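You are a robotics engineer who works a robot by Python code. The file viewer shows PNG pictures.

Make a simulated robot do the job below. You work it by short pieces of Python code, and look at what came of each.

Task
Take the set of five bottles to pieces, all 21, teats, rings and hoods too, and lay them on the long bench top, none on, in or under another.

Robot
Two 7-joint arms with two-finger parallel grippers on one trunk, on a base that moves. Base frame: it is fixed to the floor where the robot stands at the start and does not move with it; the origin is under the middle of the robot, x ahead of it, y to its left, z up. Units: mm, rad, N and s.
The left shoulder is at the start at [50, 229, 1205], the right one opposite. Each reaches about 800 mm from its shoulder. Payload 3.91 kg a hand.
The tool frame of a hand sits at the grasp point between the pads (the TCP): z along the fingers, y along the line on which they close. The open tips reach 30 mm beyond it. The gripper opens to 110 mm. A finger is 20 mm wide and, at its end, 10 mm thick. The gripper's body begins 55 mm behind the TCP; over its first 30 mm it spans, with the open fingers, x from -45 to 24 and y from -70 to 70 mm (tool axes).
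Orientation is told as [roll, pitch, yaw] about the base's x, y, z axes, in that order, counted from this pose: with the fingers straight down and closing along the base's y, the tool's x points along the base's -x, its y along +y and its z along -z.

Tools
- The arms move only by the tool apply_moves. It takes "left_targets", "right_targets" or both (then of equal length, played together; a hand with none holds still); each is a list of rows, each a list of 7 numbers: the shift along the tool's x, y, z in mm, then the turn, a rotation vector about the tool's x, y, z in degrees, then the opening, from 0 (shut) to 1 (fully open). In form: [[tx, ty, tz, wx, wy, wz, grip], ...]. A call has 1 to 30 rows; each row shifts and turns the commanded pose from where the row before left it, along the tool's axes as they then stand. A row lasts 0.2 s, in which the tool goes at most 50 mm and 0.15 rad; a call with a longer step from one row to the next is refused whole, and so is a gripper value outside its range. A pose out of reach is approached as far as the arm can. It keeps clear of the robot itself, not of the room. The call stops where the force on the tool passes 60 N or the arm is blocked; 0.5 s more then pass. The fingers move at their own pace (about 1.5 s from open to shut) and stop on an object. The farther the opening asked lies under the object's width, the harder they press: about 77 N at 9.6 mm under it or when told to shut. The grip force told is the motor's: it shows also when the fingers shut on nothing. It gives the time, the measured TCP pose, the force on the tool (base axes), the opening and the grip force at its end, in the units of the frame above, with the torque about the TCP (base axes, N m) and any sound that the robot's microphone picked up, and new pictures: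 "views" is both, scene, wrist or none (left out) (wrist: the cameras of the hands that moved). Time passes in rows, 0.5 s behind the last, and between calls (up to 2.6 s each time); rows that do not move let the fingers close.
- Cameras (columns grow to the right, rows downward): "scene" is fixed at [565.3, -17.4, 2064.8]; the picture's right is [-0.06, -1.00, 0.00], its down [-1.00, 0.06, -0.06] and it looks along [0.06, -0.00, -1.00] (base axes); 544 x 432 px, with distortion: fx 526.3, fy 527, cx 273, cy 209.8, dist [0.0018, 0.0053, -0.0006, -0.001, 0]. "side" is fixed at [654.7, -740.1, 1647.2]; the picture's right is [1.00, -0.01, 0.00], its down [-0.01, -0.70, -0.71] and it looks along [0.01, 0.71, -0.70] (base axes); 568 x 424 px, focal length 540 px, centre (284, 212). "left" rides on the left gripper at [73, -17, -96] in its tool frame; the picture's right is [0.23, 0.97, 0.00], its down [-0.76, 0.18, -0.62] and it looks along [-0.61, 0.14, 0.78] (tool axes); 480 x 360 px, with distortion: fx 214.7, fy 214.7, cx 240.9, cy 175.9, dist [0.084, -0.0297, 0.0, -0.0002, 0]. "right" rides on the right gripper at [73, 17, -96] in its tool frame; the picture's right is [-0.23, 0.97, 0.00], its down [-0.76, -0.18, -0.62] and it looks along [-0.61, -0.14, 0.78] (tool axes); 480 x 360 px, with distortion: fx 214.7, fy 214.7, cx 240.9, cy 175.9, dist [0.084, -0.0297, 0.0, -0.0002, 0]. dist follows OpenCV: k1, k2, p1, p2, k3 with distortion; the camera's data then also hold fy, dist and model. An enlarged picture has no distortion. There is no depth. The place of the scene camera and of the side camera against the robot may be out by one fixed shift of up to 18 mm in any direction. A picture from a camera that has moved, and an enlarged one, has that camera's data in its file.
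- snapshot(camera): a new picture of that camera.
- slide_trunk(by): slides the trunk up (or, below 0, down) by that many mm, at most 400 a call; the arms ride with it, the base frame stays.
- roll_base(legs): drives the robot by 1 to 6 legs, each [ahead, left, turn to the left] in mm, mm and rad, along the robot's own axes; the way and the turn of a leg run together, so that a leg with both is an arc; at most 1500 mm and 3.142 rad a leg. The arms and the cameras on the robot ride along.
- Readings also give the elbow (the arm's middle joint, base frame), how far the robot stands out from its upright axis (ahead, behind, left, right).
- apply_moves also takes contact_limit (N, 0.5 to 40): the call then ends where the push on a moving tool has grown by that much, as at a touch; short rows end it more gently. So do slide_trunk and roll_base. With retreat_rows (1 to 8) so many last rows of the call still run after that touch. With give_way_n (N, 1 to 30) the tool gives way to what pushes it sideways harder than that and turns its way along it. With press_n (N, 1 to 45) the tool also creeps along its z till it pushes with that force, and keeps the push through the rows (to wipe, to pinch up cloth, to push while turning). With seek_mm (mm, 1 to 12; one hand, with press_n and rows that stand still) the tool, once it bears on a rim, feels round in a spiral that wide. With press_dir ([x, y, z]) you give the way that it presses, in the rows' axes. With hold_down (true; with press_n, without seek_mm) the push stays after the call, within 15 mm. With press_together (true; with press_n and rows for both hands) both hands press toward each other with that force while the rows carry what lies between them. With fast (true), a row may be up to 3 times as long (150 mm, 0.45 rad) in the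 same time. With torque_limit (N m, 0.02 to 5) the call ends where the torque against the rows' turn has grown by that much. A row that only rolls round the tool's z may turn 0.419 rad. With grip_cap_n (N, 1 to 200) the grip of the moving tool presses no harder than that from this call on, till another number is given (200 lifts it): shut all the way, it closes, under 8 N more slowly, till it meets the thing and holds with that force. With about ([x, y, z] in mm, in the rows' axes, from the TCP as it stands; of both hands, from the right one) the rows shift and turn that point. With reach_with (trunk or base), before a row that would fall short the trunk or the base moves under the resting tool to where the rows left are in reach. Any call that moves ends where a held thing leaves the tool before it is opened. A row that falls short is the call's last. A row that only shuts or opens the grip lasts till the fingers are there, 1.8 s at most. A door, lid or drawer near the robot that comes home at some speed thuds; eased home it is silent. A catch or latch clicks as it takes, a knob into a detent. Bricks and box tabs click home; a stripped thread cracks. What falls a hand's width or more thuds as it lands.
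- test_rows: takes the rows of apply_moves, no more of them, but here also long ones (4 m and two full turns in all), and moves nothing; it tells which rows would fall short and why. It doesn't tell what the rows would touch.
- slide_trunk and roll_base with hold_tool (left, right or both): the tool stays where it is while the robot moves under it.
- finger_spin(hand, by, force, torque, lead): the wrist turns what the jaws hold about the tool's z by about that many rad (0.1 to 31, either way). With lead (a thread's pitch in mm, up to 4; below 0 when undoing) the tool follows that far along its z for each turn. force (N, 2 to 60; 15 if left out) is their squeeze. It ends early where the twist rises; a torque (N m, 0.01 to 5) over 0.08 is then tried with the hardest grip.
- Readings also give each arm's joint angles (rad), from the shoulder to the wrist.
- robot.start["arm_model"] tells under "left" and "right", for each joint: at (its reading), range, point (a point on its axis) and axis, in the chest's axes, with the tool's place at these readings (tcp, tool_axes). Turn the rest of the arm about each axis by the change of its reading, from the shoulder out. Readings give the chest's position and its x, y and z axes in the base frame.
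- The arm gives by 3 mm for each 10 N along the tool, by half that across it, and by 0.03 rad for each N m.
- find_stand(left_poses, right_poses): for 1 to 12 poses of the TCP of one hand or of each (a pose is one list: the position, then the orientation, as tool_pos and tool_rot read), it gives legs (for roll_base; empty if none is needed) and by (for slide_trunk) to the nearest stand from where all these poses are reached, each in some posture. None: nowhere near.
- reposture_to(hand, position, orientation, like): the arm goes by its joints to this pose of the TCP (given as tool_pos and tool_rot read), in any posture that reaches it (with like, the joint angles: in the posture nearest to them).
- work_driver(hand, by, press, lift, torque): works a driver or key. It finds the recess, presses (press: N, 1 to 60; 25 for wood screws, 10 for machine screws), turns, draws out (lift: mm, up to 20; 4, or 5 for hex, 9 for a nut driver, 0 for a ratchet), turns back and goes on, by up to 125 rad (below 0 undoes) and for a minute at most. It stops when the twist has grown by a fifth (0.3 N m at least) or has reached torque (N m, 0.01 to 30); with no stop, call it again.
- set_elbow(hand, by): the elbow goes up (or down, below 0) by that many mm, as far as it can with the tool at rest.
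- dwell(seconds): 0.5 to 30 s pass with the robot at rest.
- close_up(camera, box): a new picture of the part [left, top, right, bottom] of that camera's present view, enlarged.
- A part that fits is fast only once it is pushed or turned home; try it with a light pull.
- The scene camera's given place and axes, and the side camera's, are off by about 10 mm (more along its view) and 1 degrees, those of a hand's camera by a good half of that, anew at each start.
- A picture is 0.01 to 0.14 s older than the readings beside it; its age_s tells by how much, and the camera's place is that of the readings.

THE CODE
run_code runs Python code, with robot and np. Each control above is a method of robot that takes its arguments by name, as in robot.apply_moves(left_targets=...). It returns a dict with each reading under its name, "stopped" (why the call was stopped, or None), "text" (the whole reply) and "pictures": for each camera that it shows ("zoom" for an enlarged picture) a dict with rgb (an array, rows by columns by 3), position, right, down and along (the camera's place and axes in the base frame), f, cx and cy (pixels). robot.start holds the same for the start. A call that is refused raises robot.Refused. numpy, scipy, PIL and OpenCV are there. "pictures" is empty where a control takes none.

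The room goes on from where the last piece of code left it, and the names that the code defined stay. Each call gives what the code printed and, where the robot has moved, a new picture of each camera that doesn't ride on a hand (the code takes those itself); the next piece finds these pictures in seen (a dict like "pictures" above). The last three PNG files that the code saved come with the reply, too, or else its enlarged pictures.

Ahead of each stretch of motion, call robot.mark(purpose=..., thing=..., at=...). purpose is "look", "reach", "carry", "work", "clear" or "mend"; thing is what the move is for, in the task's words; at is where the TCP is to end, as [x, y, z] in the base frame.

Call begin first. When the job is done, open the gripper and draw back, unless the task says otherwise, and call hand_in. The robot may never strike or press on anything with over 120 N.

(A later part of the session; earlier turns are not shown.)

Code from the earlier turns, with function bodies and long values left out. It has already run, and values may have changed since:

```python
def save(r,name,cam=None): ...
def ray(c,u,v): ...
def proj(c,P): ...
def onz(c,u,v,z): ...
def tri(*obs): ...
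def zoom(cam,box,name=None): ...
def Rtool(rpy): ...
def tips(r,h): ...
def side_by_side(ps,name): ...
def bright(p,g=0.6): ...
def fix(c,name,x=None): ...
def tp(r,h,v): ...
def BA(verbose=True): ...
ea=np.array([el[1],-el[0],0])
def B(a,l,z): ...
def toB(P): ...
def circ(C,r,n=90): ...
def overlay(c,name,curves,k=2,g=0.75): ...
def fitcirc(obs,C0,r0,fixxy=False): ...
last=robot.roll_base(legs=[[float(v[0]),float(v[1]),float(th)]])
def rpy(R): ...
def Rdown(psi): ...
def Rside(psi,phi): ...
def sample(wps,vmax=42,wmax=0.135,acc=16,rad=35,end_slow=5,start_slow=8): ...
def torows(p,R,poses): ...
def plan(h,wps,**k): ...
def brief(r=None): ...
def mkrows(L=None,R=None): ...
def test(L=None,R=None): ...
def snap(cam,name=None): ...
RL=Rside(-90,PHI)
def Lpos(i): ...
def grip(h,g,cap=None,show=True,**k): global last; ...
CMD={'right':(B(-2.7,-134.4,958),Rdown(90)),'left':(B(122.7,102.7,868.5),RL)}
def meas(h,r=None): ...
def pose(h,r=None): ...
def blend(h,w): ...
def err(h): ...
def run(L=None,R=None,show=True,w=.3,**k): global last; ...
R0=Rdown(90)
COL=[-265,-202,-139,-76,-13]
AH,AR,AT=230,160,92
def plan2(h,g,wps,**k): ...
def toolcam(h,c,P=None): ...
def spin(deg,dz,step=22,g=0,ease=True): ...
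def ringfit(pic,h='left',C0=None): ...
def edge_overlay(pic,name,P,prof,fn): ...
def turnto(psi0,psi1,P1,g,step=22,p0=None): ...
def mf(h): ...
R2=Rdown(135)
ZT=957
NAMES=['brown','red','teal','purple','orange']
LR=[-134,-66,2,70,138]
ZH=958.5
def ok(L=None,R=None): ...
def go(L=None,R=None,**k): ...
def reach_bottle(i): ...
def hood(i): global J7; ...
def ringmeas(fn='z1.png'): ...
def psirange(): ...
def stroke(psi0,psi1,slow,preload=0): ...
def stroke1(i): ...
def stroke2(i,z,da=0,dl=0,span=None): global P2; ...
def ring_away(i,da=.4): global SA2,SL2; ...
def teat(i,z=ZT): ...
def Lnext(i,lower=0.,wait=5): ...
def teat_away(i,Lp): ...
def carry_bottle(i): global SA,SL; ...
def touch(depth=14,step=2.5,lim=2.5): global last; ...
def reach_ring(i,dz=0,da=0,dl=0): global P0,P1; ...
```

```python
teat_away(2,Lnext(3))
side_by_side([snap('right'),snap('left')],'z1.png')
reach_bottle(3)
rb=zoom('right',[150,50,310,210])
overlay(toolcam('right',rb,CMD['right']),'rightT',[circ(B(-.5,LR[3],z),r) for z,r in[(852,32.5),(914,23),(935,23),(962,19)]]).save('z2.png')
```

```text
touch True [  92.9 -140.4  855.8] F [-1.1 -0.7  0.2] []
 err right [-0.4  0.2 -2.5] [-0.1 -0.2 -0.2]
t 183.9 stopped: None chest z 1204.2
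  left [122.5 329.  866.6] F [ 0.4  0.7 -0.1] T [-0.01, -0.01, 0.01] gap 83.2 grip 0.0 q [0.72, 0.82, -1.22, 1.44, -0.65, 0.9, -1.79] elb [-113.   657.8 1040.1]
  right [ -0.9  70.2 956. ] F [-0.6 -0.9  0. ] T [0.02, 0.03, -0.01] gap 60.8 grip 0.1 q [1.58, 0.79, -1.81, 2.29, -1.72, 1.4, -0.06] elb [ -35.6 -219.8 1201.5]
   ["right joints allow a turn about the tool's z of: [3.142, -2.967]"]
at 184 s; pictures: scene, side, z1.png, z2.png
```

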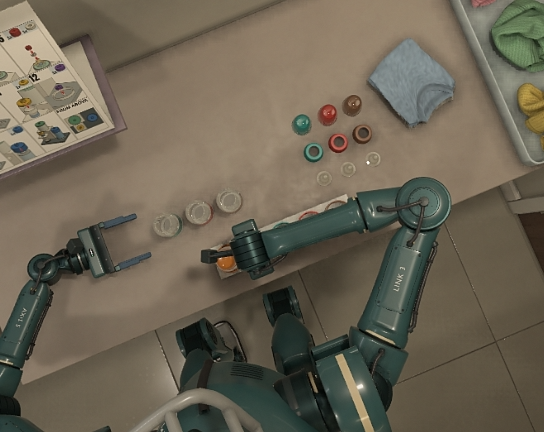

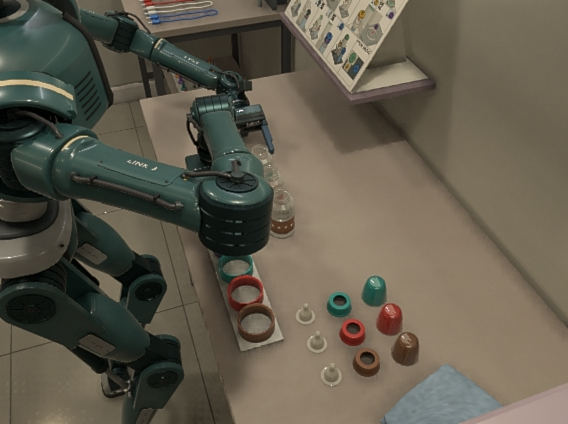

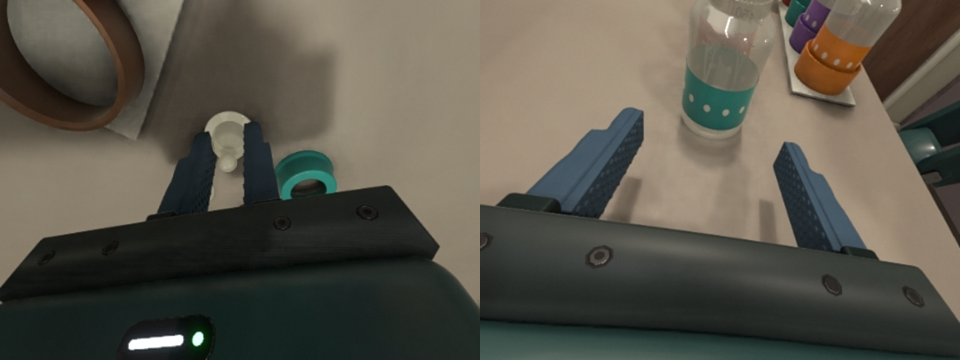

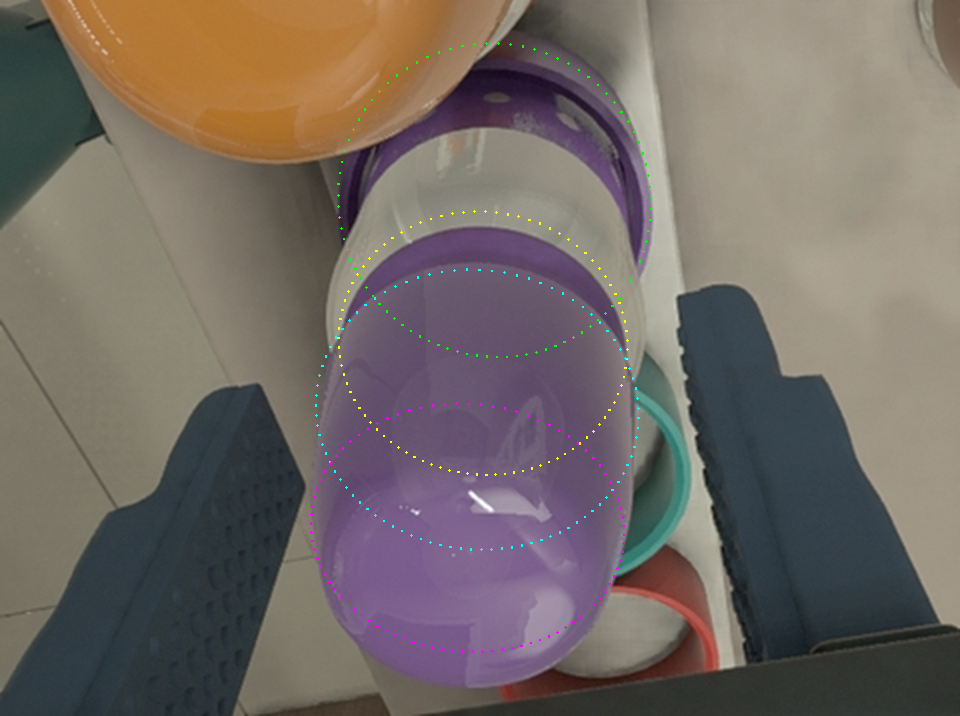

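```python
blend('right',.4)
carry_bottle(3)
side_by_side([snap('right'),snap('left')],'z2.png')
hood(3);b=ringmeas();snap('right','z3.png');
```

```text
gap 46.9 [-0.   0.1  0. ]
 err right [ 0.4 -1.3 -0.7] [0.1 0.2 0.3]
t 189.2 stopped: None chest z 1210.9
  left [122.6 328.9 866.5] F [-0.3  0.4  0. ] T [-0.01, 0.0, 0.0] gap 83.2 grip 0.1 q [0.72, 0.81, -1.22, 1.42, -0.64, 0.91, -1.8] elb [-114.6  653.6 1043.1]
  right [123.1 313.5 957.3] F [0.1 0.4 0.9] T [0.01, 0.03, 0.0] gap 46.9 grip 19.7 q [1.56, -0.09, -1.76, 1.27, -1.53, 1.38, -0.22] elb [  42.4   32.4 1201.8]
   ["right joints allow a turn about the tool's z of: [3.142, -2.793]"]
touch True [123.6 314.8 950.8] F [ 0.3 -0.6  1.9] []
L gap 54.4 [0.2 0.1 0.1] [-0.5  0.1  0.6]
 err right [ 2.1 -0.8  0. ] [-0.1  0.1 -0.2]
t 193.6 stopped: None chest z 1210.9
  left [122.6 328.8 866.6] F [ 0.3  0.2 -0.2] T [0.03, -0.01, -0.02] gap 54.4 grip 76.0 q [0.72, 0.81, -1.22, 1.42, -0.65, 0.91, -1.8] elb [-111.7  654.  1042.1]
  right [125.1 313.7 968.8] F [ 0.4 -0.  -1.2] T [0.01, -0.03, -0.01] gap 47.0 grip 30.2 q [1.57, -0.08, -1.75, 1.27, -1.51, 1.4, -0.23] elb [  39.7   29.5 1208.9]
   ["right joints allow a turn about the tool's z of: [3.142, -2.793]", 'heard: pop']
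 err right [-0.6  0.2 -0.2] [ 0.1  0.1 -0.2]
t 197.0 stopped: None chest z 1212.6
  left [122.6 328.8 866.6] F [-0.8 -0.5  0.3] T [-0.02, 0.0, -0.02] gap 54.4 grip 76.6 q [0.71, 0.81, -1.22, 1.41, -0.64, 0.91, -1.8] elb [-113.   653.3 1042.4]
  right [229.4 -75.8 856.8] F [0.1 0.2 0.2] T [0.01, -0.02, -0.03] gap 47.0 grip 29.5 q [1.37, 0.68, -1.78, 1.18, -1.59, 1.19, -1.06] elb [ -23.9 -196.4 1158.6]
   ["right joints allow a turn about the tool's z of: [4.014, -1.92]"]
touch True [230.4 -75.9 849.6] F [-0.2 -0.8  0.1] []
at 199 s; pictures: scene, side, z2.png, z1.png, z3.png
```

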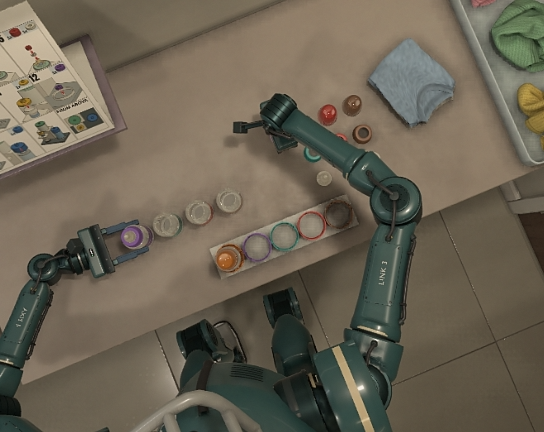

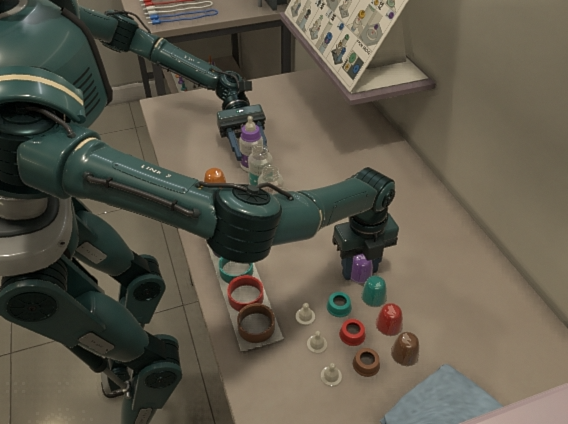

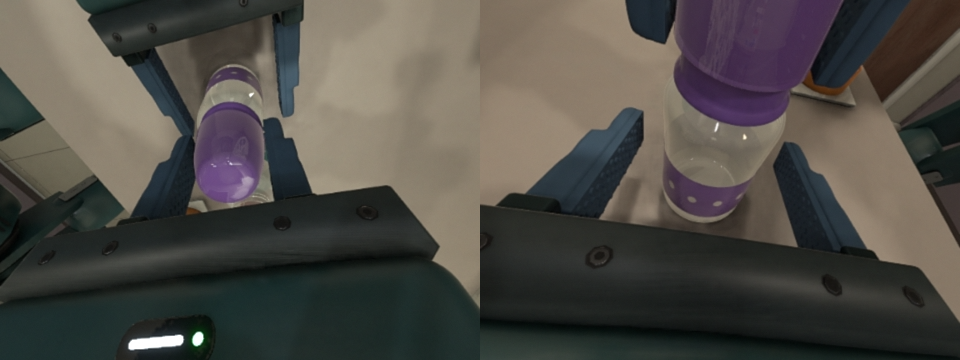

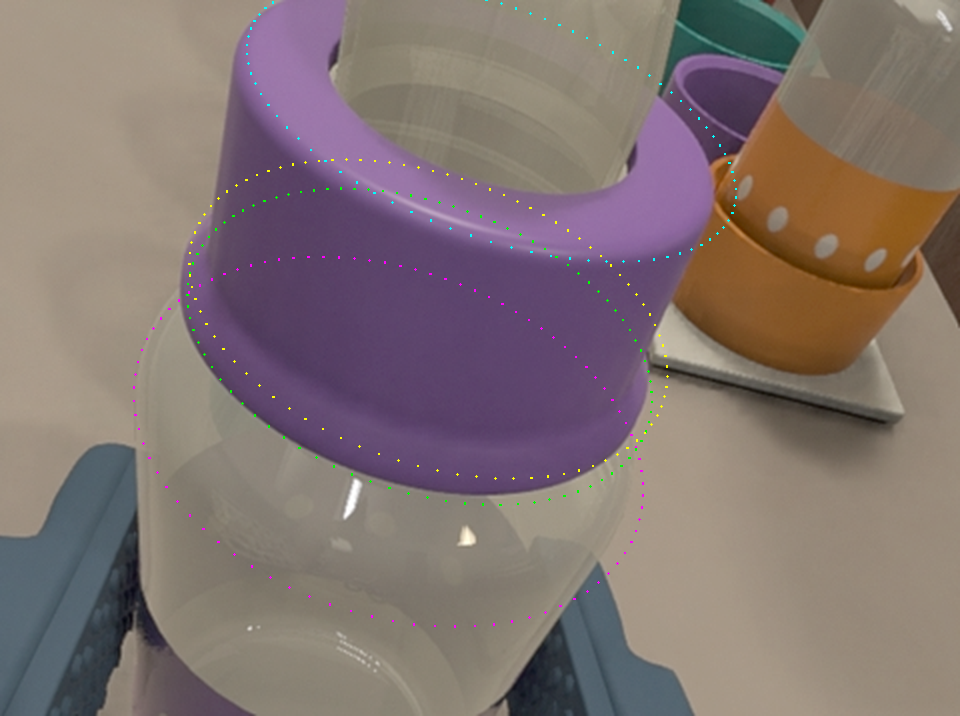

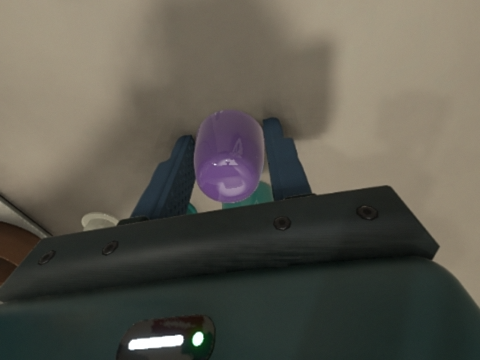

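```python
reach_ring(3,da=.8,dl=-.3,dz=.3);stroke1(3);ringmeas();
```

```text
psi -86.47100090029355 241.26085791453733
 err right [-0.7 -0.1  0.9] [ 0.2  0.1 -0. ]
t 204.0 stopped: None chest z 1205.9
  left [122.6 328.9 866.6] F [ 0.2 -0.2 -0.4] T [0.03, -0.01, -0.01] gap 54.4 grip 76.5 q [0.72, 0.81, -1.22, 1.43, -0.65, 0.9, -1.79] elb [-114.   654.6 1039.8]
  right [122.8 314.3 943.7] F [ 0.4  0.4 -0.8] T [0.01, -0.02, 0.03] gap 55.7 grip 0.1 q [1.56, -0.09, -1.8, 1.26, -1.51, 1.35, 2.44] elb [  36.9   30.4 1200.6]
   ["right joints allow a turn about the tool's z of: [0.524, -5.411]"]
gap 43.3 [-0.6 -0.1  0.5] [0.4 0.1 0.2]
 err right [ 0.4  0.4 -0.8] [0.1 0.1 0.2]
t 209.2 stopped: None chest z 1205.9
  left [122.6 329.1 866.5] F [-0.3  1.8  0.1] T [-0.04, -0.11, 0.01] gap 54.4 grip 76.0 q [0.72, 0.81, -1.22, 1.43, -0.64, 0.9, -1.79] elb [-114.   654.6 1039.8]
  right [123.7 314.9 945.6] F [ 0.5 -0.4 -0.2] T [-0.03, 0.01, 0.0] gap 43.2 grip 75.0 q [1.52, -0.09, -1.75, 1.25, -1.56, 1.4, -2.79] elb [  37.    33.2 1189.1]
   ["right joints allow a turn about the tool's z of: [5.76, -0.175]"]
at 209 s; pictures: scene, side, z1.png
```

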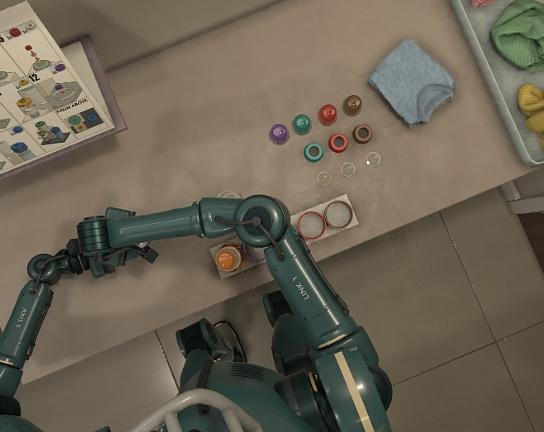

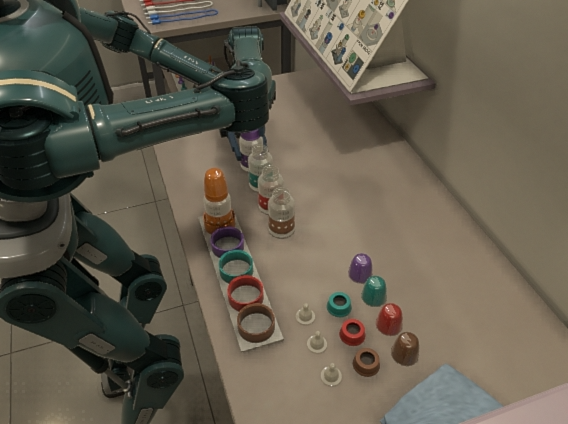

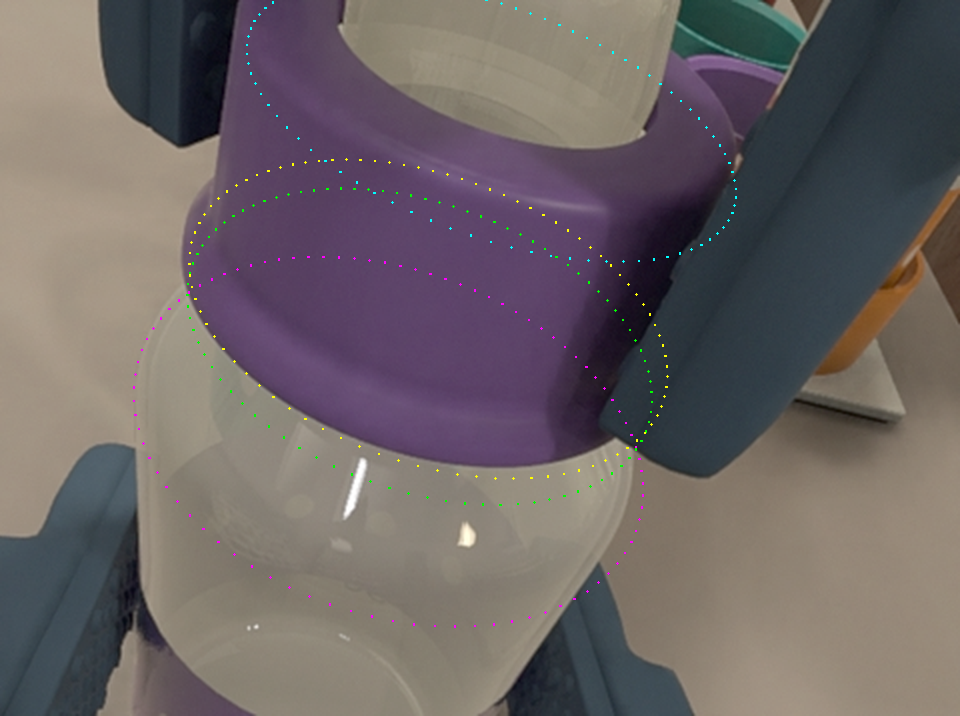

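```python
stroke2(3,946,dl=-.2,span=290);ringmeas()
assert abs(mf('right')[2])<1
ring_away(3,da=0)
lb=zoom('left',[150,0,390,180]);side_by_side([lb,snap('right')],'z2.png')
teat(3)
zoom('right',[170,50,300,190],'z3.png');
```

```text
gap 43.4 [-1.  -1.   0.1] [1.3 0.9 0.1] [123.5 314.9 945.6]
 err right [-0.8  0.  -0.8] [ 0.2  0.2 -0.1]
t 217.2 stopped: None chest z 1207.3
  left [123.2 329.  868.5] F [-0.2  0.8 -0.5] T [-0.03, -0.01, 0.0] gap 54.4 grip 76.7 q [0.72, 0.81, -1.22, 1.43, -0.64, 0.91, -1.79] elb [-112.6  656.9 1040.7]
  right [122.5 314.2 950. ] F [ 0.9 -0.5  0.1] T [-0.02, -0.03, -0.01] gap 43.0 grip 39.3 q [1.52, -0.09, -1.74, 1.25, -1.56, 1.41, -2.81] elb [  39.8   32.8 1191.4]
   ['left_mean force: [-0.47, 0.66, 0.44]', 'right_mean force: [0.4, -0.87, 0.2]', "right joints allow a turn about the tool's z of: [5.76, -0.175]"]
touch True [159.7 -75.1 855.3] F [ 0.7 -0.   1. ] []
gap 23.0 [-0.2 -0.2 -0.1] [123.2 313.6 956.3]
 err right [-0.8  1.1  0. ] [0.2 0.1 0.1]
t 231.3 stopped: None chest z 1203.2
  left [123.2 328.8 868.5] F [-0.1  0.3 -0.6] T [-0.01, 0.01, 0.01] gap 54.4 grip 76.5 q [0.73, 0.82, -1.22, 1.44, -0.65, 0.9, -1.78] elb [-112.4  655.5 1039.6]
  right [122.5 315.2 972.8] F [-0.5 -0.6 -0.8] T [-0.02, -0.01, 0.01] gap 23.0 grip 10.2 q [1.58, -0.08, -1.71, 1.27, -1.52, 1.44, -1.0] elb [  37.4   28.9 1203.1]
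   ["right joints allow a turn about the tool's z of: [4.014, -1.92]"]
at 231 s; pictures: scene, side, z1.png, z2.png, z3.png
```

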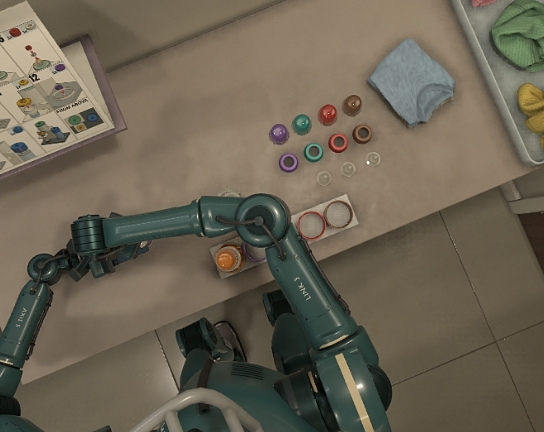

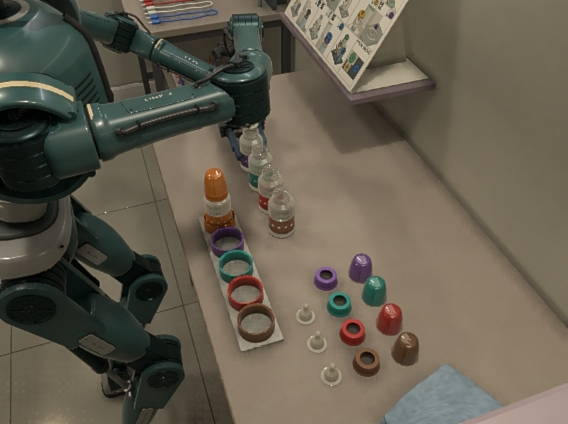

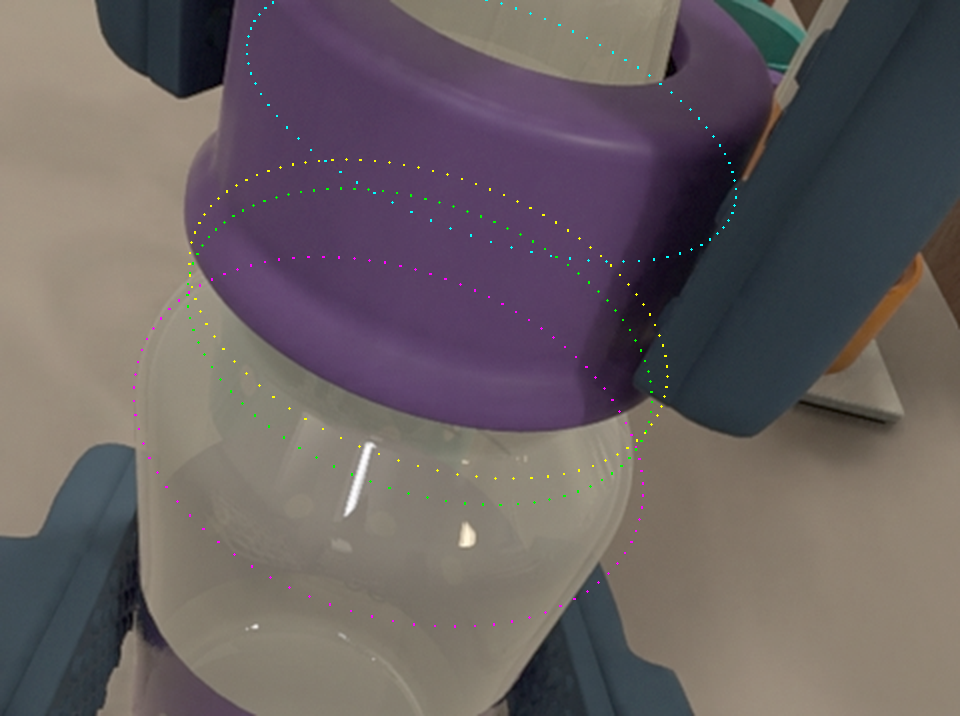

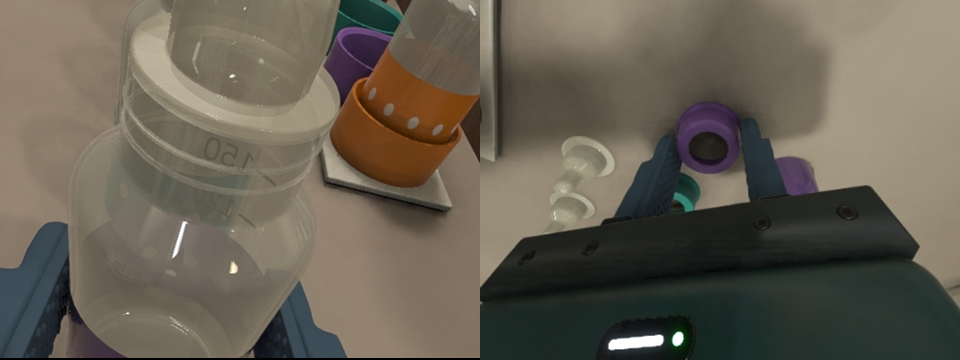

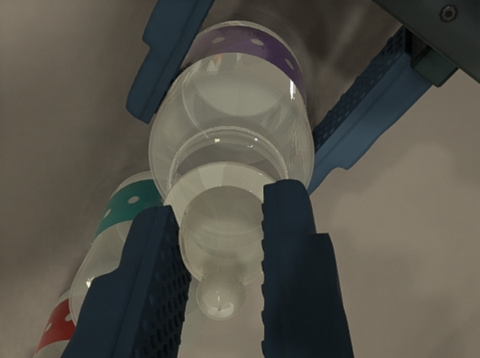

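```python
teat_away(3,Lnext(4,lower=1.2))
side_by_side([snap('right'),snap('left')],'z1.png')
def reach_bottle(i):
    robot.mark(purpose='reach',thing=NAMES[i]+' bottle by its hood',at=B(-.5,LR[i],ZH).tolist())
    p,R=CMD['right'];a,l,_=toB(p)
    Rp=plan2('right',.38,[(p+[0,0,70],R,.4,22),(B(35,LR[i]-78,1034),Rdown(105),.56,50),(B(-.5,LR[i],1036),R0,.57,18),(B(-.5,LR[i],ZH+1),R0,.56)],vmax=40)
    go(R=Rp)
LR[4]=137.3
reach_bottle(4)
rb=zoom('right',[150,50,310,210])
overlay(toolcam('right',rb,CMD['right']),'rightT',[circ(B(-.5,LR[4],z),r) for z,r in[(852,32.5),(914,23),(935,23),(962,19)]]).save('z2.png')
```

```text
touch True [ 93.3 -75.8 852.6] F [0.6 0.  0.6] []
 err right [-0.4  1.2  0.3] [-0.2  0.1  0.1]
t 239.3 stopped: None chest z 1205.3
  left [122.4 403.9 867.9] F [-0.7  0.1  0.5] T [-0.03, -0.01, 0.0] gap 83.3 grip 0.1 q [0.7, 0.92, -1.17, 1.34, -0.58, 1.08, -1.89] elb [-131.3  675.7 1054.2]
  right [ -0.9 138.5 959.8] F [ 0.2 -0.2 -0.4] T [-0.02, -0.01, -0.01] gap 62.6 grip 0.1 q [1.6, 0.53, -1.8, 2.2, -1.68, 1.38, 0.1] elb [   9.1 -154.9 1208.2]
   ["right joints allow a turn about the tool's z of: [2.967, -2.967]"]
at 239 s; pictures: scene, side, z1.png, z2.png
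```

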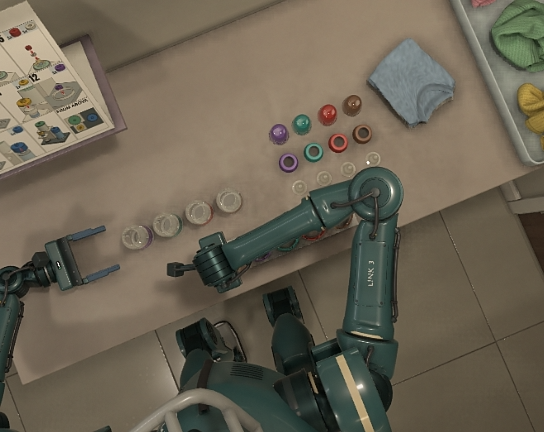

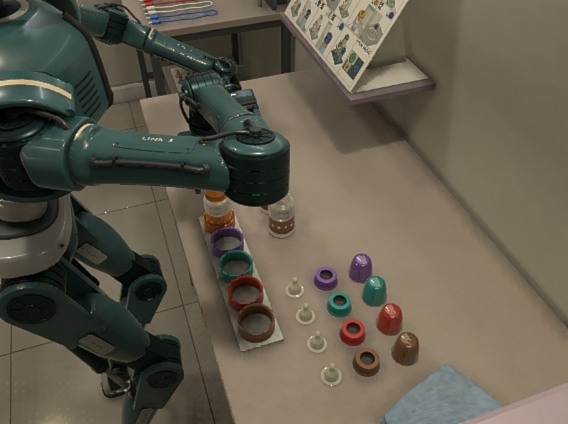

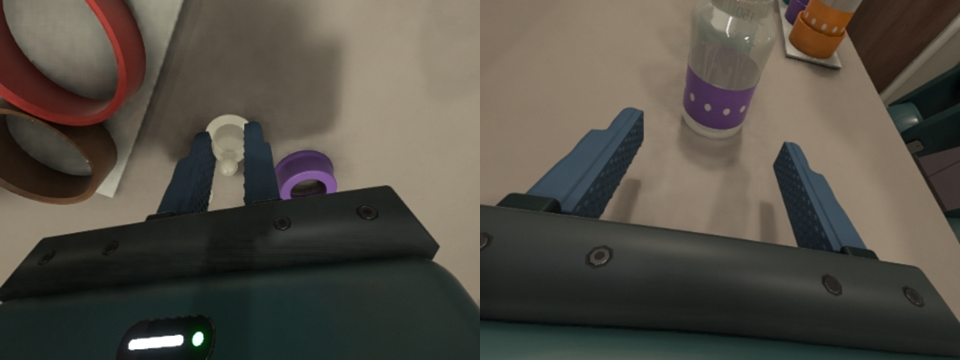

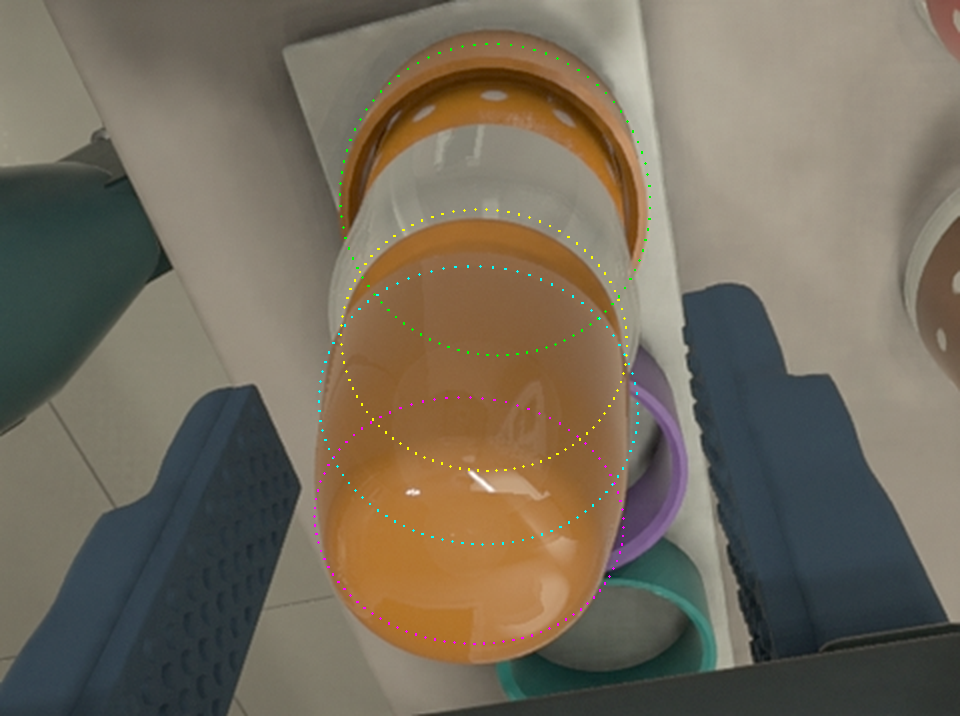

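```python
carry_bottle(4)
side_by_side([snap('right'),snap('left')],'z2.png')
hood(4);b=ringmeas();snap('right','z3.png');
```

```text
gap 46.2 [ 0.  -0.1 -0.2]
 err right [-0.5  1.8  0.6] [ 0.  -0.1  0.1]
t 244.5 stopped: None chest z 1205.8
  left [122.4 404.  867.8] F [-0.1  0.  -0.7] T [-0.02, 0.01, 0.02] gap 83.3 grip 0.1 q [0.7, 0.92, -1.17, 1.34, -0.58, 1.08, -1.89] elb [-131.5  679.  1053. ]
  right [122.1 391.7 958.6] F [ 0.2  1.6 -0.9] T [0.01, -0.05, -0.02] gap 46.2 grip 20.7 q [1.54, -0.36, -1.76, 0.9, -1.49, 1.42, -0.3] elb [  17.2  115.8 1192.3]
   ["right joints allow a turn about the tool's z of: [3.316, -2.618]"]
touch True [122.5 391.3 953.7] F [ 0.6 -0.7  0.2] []
L gap 54.2 [ 0. -0.  0.] [ 0.3 -0.   0.5]
 err right [0.9 0.4 0.5] [0.3 0.1 0.2]
t 248.6 stopped: None chest z 1205.8
  left [122.2 403.8 867.8] F [ 0.5 -0.1 -0.7] T [0.0, 0.0, 0.0] gap 54.2 grip 76.6 q [0.7, 0.92, -1.17, 1.34, -0.58, 1.08, -1.89] elb [-129.6  678.4 1056.5]
  right [123.4 391.1 972.2] F [ 0.1 -0.   0.4] T [0.01, -0.03, 0.01] gap 45.8 grip 29.0 q [1.56, -0.36, -1.74, 0.91, -1.47, 1.44, -0.31] elb [  13.3  113.2 1199.7]
   ["right joints allow a turn about the tool's z of: [3.316, -2.618]", 'heard: pop']
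 err right [ 2.1 -0.   1.2] [-0.2 -0.1  0.1]
t 252.2 stopped: None chest z 1208.5
  left [122.2 403.8 867.8] F [ 1.1  0.2 -0.1] T [0.02, -0.01, 0.05] gap 54.2 grip 77.0 q [0.69, 0.91, -1.17, 1.33, -0.58, 1.09, -1.89] elb [-131.   675.2 1056.6]
  right [232.1 -13.  858.2] F [ 0.7  0.2 -0.2] T [0.03, 0.02, -0.03] gap 45.8 grip 29.1 q [1.39, 0.57, -1.81, 1.2, -1.6, 1.2, -0.92] elb [   0.2 -167.8 1154.6]
   ["right joints allow a turn about the tool's z of: [3.84, -2.094]"]
touch True [231.3 -14.2 853.6] F [ 0.6 -0.1 -0.3] []
at 253 s; pictures: scene, side, z2.png, z1.png, z3.png
```

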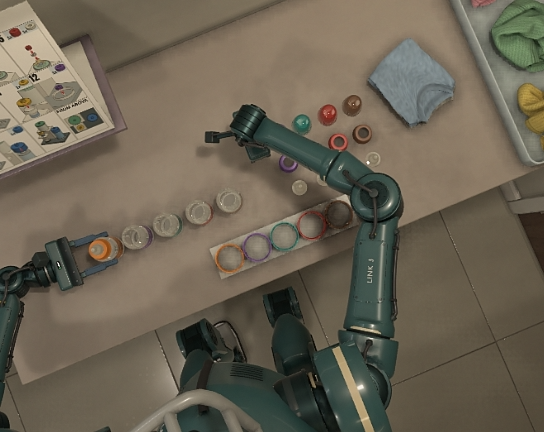

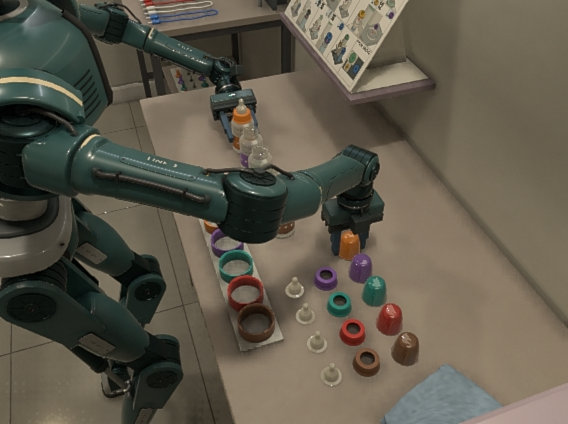

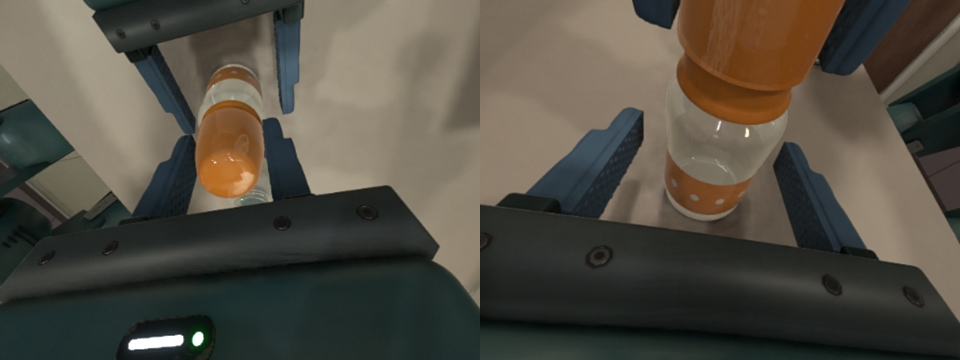

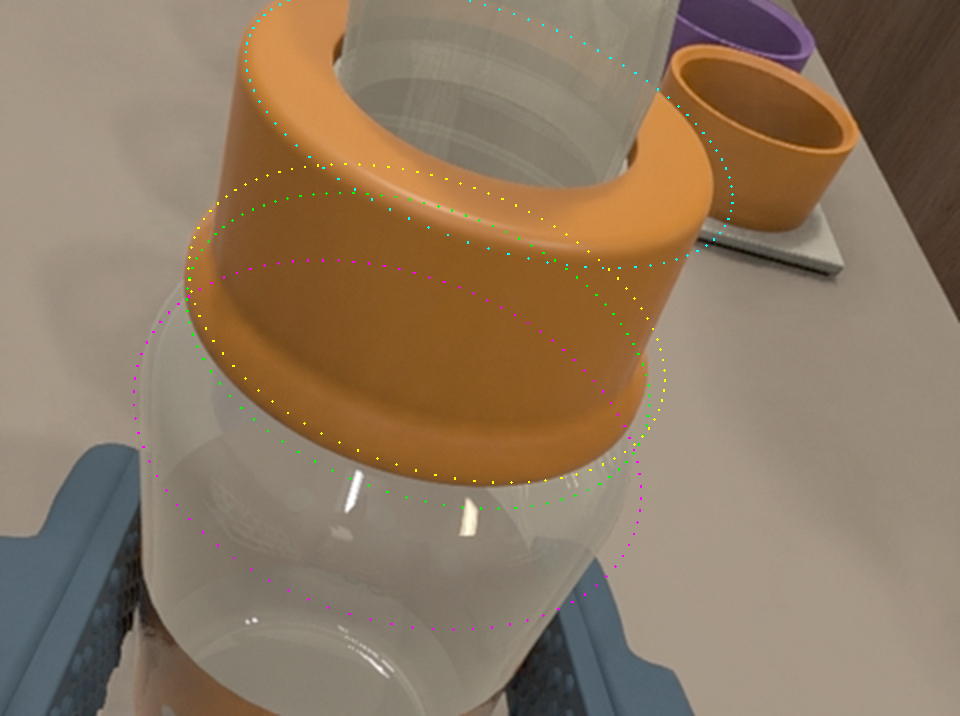

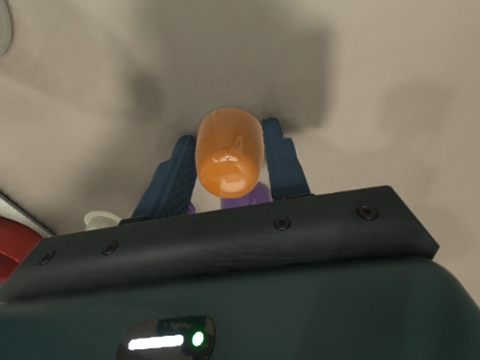

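```python
reach_ring(4,da=.6,dl=-.8,dz=.8)
f=mf('right');p,R=CMD['right'];print('nudge',f[:2]*.3)
stroke1(4);ringmeas();
```

```text
psi -91.45573371793171 236.27612509689916
 err right [ 0.6  0.8 -0.3] [-0.1  0.1  0.3]
t 259.0 stopped: None chest z 1203.7
  left [122.2 403.7 867.9] F [-0.   0.9 -1.5] T [0.03, 0.01, -0.05] gap 54.2 grip 76.6 q [0.7, 0.92, -1.17, 1.34, -0.58, 1.08, -1.89] elb [-132.1  674.3 1055.3]
  right [123.8 390.  943. ] F [-0.4  1.2  0.5] T [-0.01, 0.02, 0.01] gap 55.2 grip 0.0 q [1.54, -0.38, -1.82, 0.89, -1.44, 1.37, 2.44] elb [  14.   117.9 1190.4]
   ["right joints allow a turn about the tool's z of: [0.524, -5.411]"]
gap 42.1 [-0.4 -0.1  0.2] [0.4 0.3 0.1]
nudge [-0.1 -0. ]
 err right [ 0.  -1.3  0.2] [ 0.2 -0.1 -0.3]
t 264.4 stopped: None chest z 1203.7
  left [123.7 404.5 866.3] F [-2.1 -0.5 -0.2] T [0.05, -0.15, 0.01] gap 54.2 grip 77.4 q [0.7, 0.92, -1.17, 1.35, -0.58, 1.08, -1.89] elb [-131.7  676.9 1052.8]
  right [123.4 388.1 946.7] F [ 2.6 -1.1 -0.4] T [-0.02, -0.03, -0.03] gap 42.1 grip 76.7 q [1.5, -0.36, -1.74, 0.9, -1.53, 1.42, -2.8] elb [  11.6  114.6 1183.5]
   ["right joints allow a turn about the tool's z of: [5.76, -0.175]"]
at 264 s; pictures: scene, side, z1.png
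```

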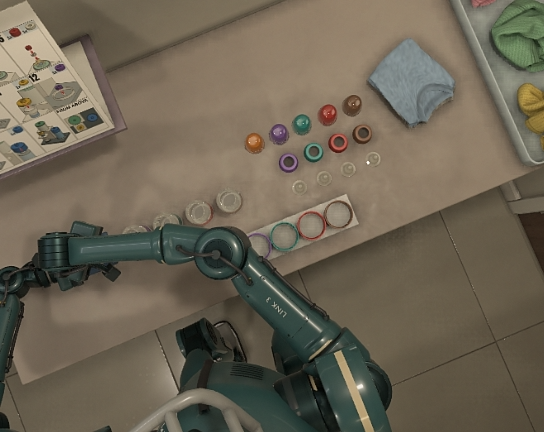

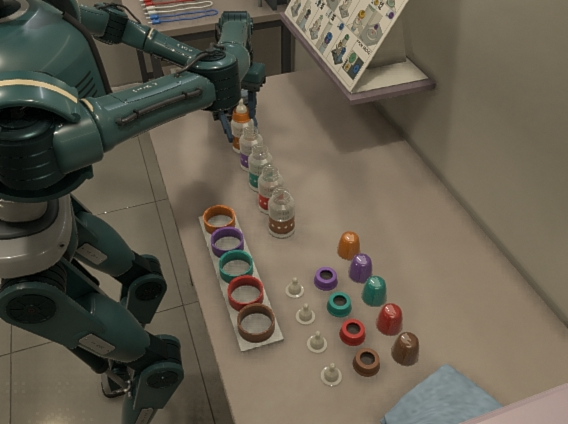

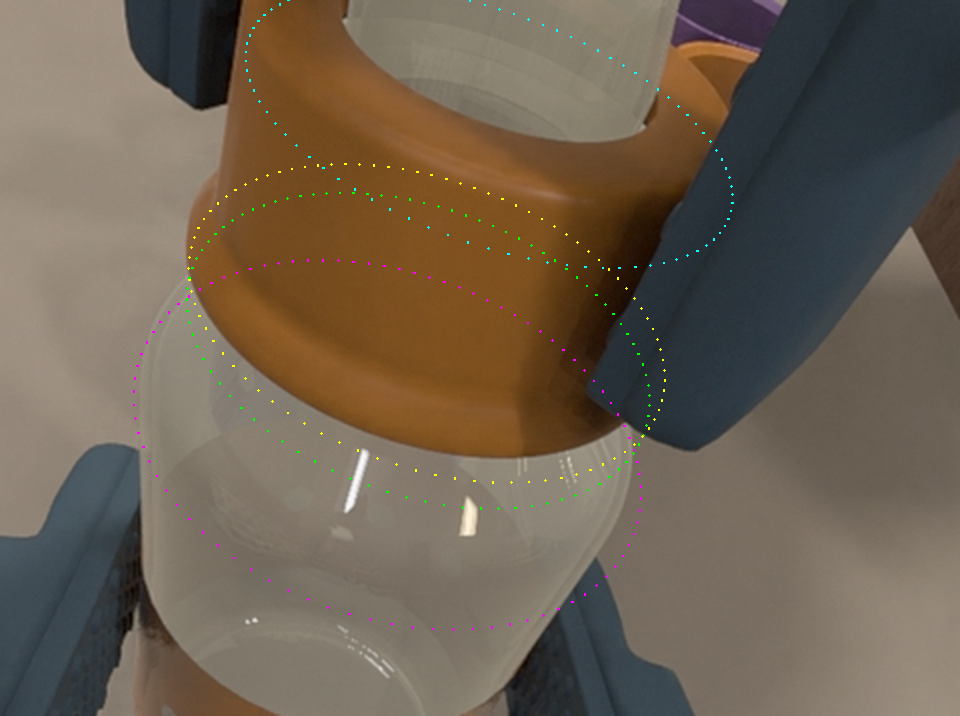

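```python
stroke2(4,946,da=.5,dl=-.2,span=290);ringmeas()
assert abs(mf('right')[2])<1
i=4
robot.mark(purpose='carry',thing='orange ring',at=B(AR,COL[i],855).tolist())
p,R=CMD['right'];f=mf('right');d=np.clip(f[0]*.3,-.6,.6)*ea;SA2,SL2,_=toB(p+d)
run(R=[(p+d+[0,0,4*(k+1)],R,0) for k in range(4)],contact_limit=5,w=0,show=False)
assert not last['stopped'] and last['right_finger_gap']>40
p,R=CMD['right']
go(R=plan('right',[(np.r_[p[:2],1030],R,0,18),(B(AR,COL[i],1000),Rdown(140),0,60),(B(AR,COL[i],861),R2,0)],vmax=42,acc=14))
touch(depth=16)
lb=zoom('left',[150,0,390,180]);side_by_side([lb,snap('right')],'z2.png')
```

```text
gap 43.3 [-0.  -0.3 -0.1] [0.4 0.3 0.2] [122.2 388.1 946.5]
 err right [ 0.1 -1.4  1.2] [-0.2 -0.2 -0.2]
t 272.7 stopped: None chest z 1203.7
  left [124.3 403.1 867.8] F [-0.2  0.4  0.9] T [0.02, -0.01, -0.01] gap 54.2 grip 76.7 q [0.7, 0.92, -1.17, 1.34, -0.58, 1.08, -1.89] elb [-133.3  677.8 1055.6]
  right [124.  387.8 952. ] F [ 1.   0.5 -0.3] T [0.01, -0.01, -0.05] gap 43.3 grip 41.0 q [1.51, -0.35, -1.73, 0.91, -1.53, 1.42, -2.81] elb [  12.2  110.4 1183.6]
   ['left_mean force: [-0.54, 0.12, 0.16]', 'right_mean force: [0.05, -0.06, -0.19]', "right joints allow a turn about the tool's z of: [5.76, -0.175]"]
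 err right [1.3 0.2 1.1] [-0.1 -0.1 -0.4]
t 278.1 stopped: None chest z 1208.3
  left [124.3 403.2 867.8] F [-0.4  0.8 -0.1] T [0.01, -0.01, 0.01] gap 54.2 grip 76.6 q [0.69, 0.91, -1.17, 1.33, -0.58, 1.09, -1.9] elb [-128.7  676.5 1057.1]
  right [161.3 -12.8 862.1] F [ 0.3  0.5 -0.5] T [-0.01, -0.01, -0.01] gap 43.3 grip 41.0 q [1.42, 0.75, -1.85, 1.58, -1.7, 1.18, -1.49] elb [ -31.6 -213.5 1166.7]
   ["right joints allow a turn about the tool's z of: [4.538, -1.396]"]
touch True [160.6 -13.2 857.7] F [-0.4  0.1  1.2] []
at 279 s; pictures: scene, side, z1.png, z2.png
```

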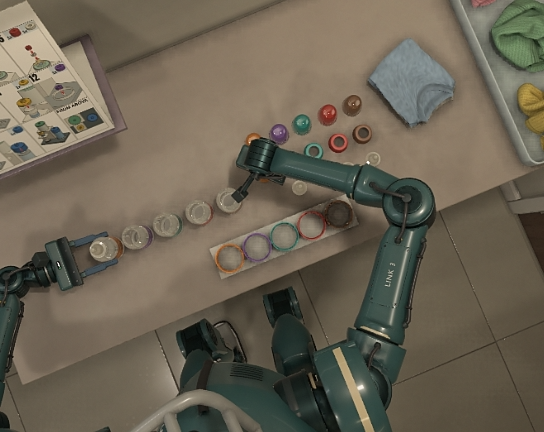

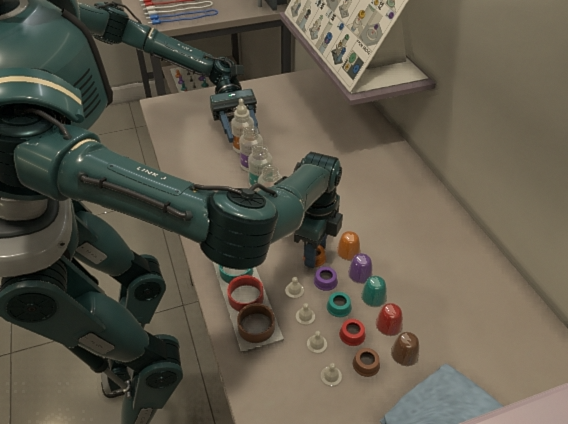

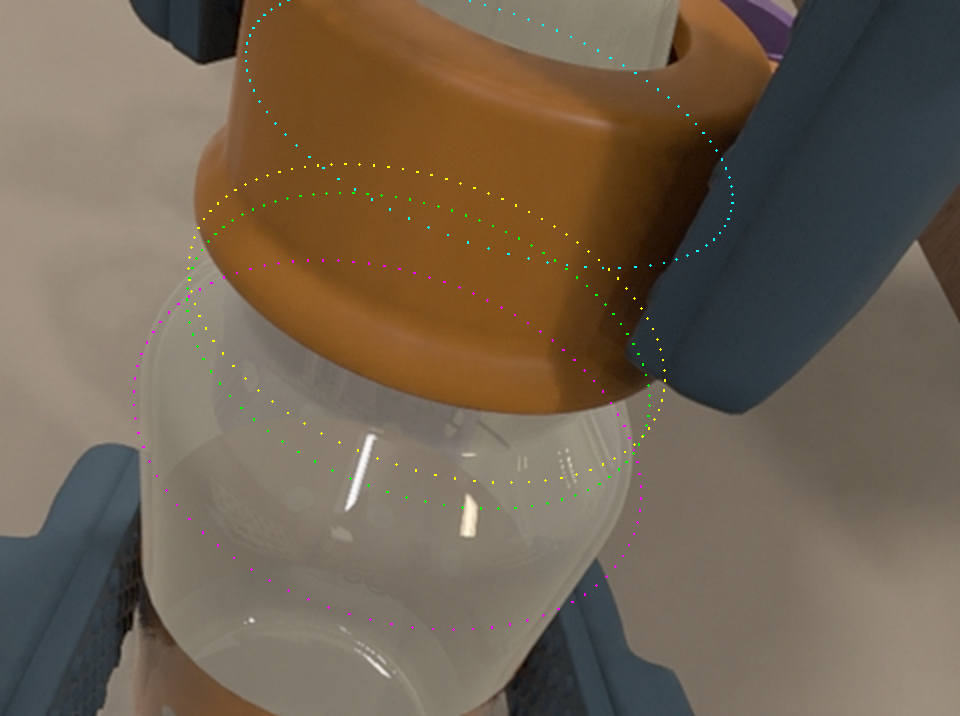

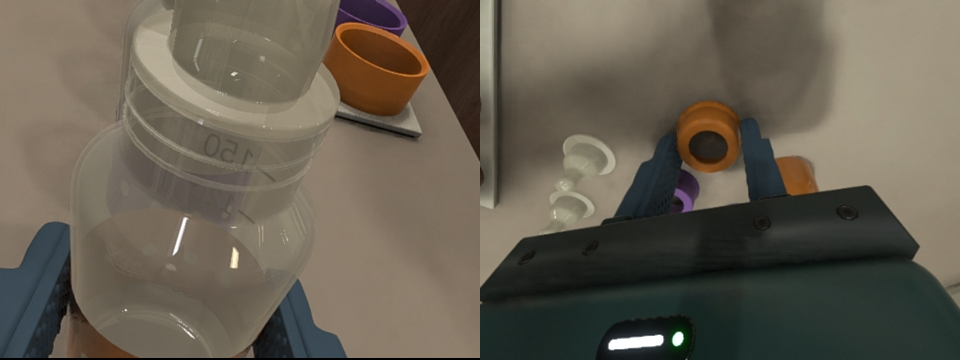

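```python
robot.mark(purpose='reach',thing='teat of the orange bottle',at=B(SA2,SL2,ZT+.5).tolist())
p,R=CMD['right'];R3=Rdown(120)
go(R=plan2('right',.5,[(np.r_[p[:2],1003],R2,.48,55),(B(SA2,SL2-.4,1014),R3,.4,18),(B(SA2,SL2-.4,ZT+.5),R3,.38)],vmax=42),show=False)
grip('right',0,12,show=False);print('gap',last['right_finger_gap'],mf('right'),toB(meas('right')[0]));assert 21<last['right_finger_gap']<26
robot.mark(purpose='carry',thing='teat of the orange bottle',at=B(AT,COL[4],854).tolist())
p,R=CMD['right']
run(R=[(p+[0,0,4*(k+1)],R,0) for k in range(4)],contact_limit=12)
side_by_side([zoom('left',[150,0,390,180]),zoom('right',[170,50,300,190])],'z1.png')
```

```text
gap 22.8 [ 0.  -0.2 -0.1] [124.  388.  958.8]
 err right [-0.6 -1.7 -1.2] [ 0.1  0.1 -0.1]
t 286.8 stopped: None chest z 1210.3
  left [124.3 403.2 867.8] F [-0.1 -0.4 -0.4] T [-0.01, 0.04, -0.01] gap 54.2 grip 77.0 q [0.69, 0.91, -1.17, 1.33, -0.58, 1.09, -1.9] elb [-131.3  676.6 1054.9]
  right [123.5 386.8 972.7] F [ 0.1 -0.6 -0.3] T [0.01, -0.02, -0.01] gap 22.8 grip 16.6 q [1.54, -0.35, -1.71, 0.91, -1.51, 1.45, -0.83] elb [  14.7  113.1 1199.6]
   ["right joints allow a turn about the tool's z of: [3.84, -2.094]"]
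at 287 s; pictures: scene, side, z1.png
```

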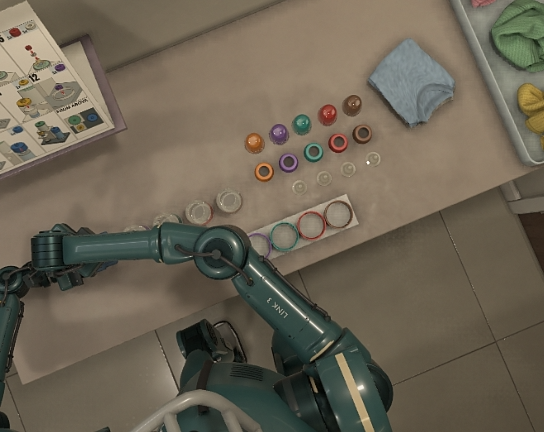

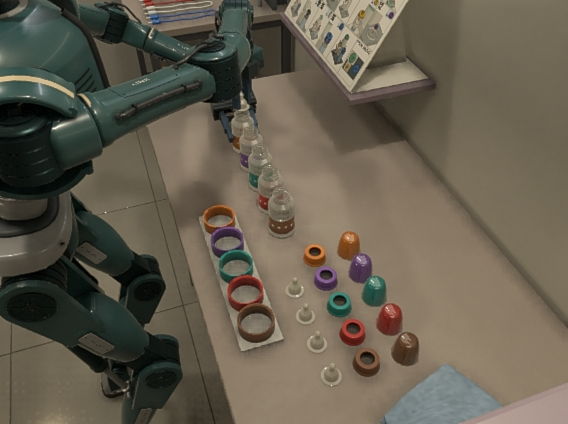

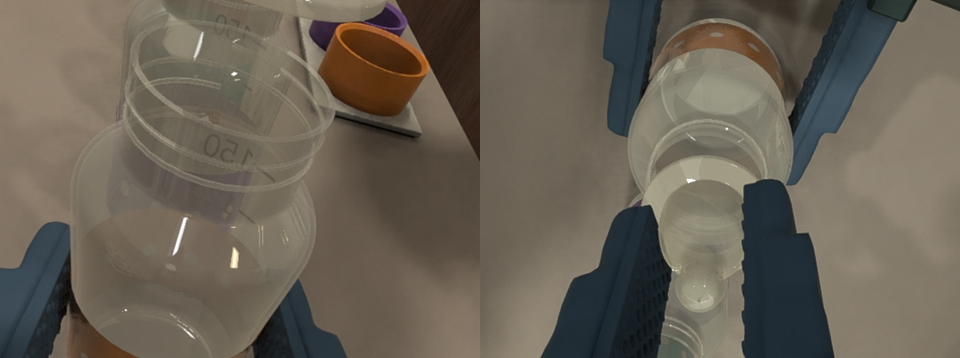

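```python
p,R=CMD['right']
Rp=plan('right',[(np.r_[p[:2],1000],R3,0,15),(B(AT,COL[4],992),R3,0,55),(B(AT,COL[4],860),R3,0)],vmax=40,acc=14)
pl,Rl=CMD['left'];pl=pl-[0,0,.8];a,l,z=toB(pl)
Lp=[(pl,Rl,0)]*2+[(pl,Rl,.8)]*5+sample([(pl,Rl,.8),(B(a,l+62,z+15),RL,.85,30),(B(a-25,l+75,z+125),RL,1.)],vmax=30,acc=9)
print(len(Lp),len(Rp))
go(Lp,Rp);touch()
side_by_side([snap('right'),snap('left')],'z1.png')
```

```text
15 16
 err left [-0.1 -1.2  0.1] [-0.3  0.4  0. ]
 err right [0.  1.7 0.3] [ 0.1  0.3 -0.1]
t 290.5 stopped: None chest z 1209.2
  left [ 97.7 478.4 992.4] F [ 0.6 -0.3  0. ] T [-0.01, -0.03, 0.0] gap 110.0 grip 0.0 q [0.74, 1.24, -1.04, 1.59, -0.49, 1.21, -1.74] elb [-179.9  731.  1131.6]
  right [ 92.  -11.3 860.3] F [-0.5  0.1  0.5] T [0.01, -0.02, -0.01] gap 22.8 grip 16.7 q [1.44, 0.87, -1.93, 1.87, -1.8, 1.16, -1.04] elb [ -58.4 -243.5 1176.3]
   ["left joints allow a turn about the tool's z of: [1.396, -4.887]", "right joints allow a turn about the tool's z of: [4.014, -1.92]"]
touch True [ 91.8 -12.7 855.1] F [ 0.8 -0.4  0.4] []
at 292 s; pictures: scene, side, z1.png
```

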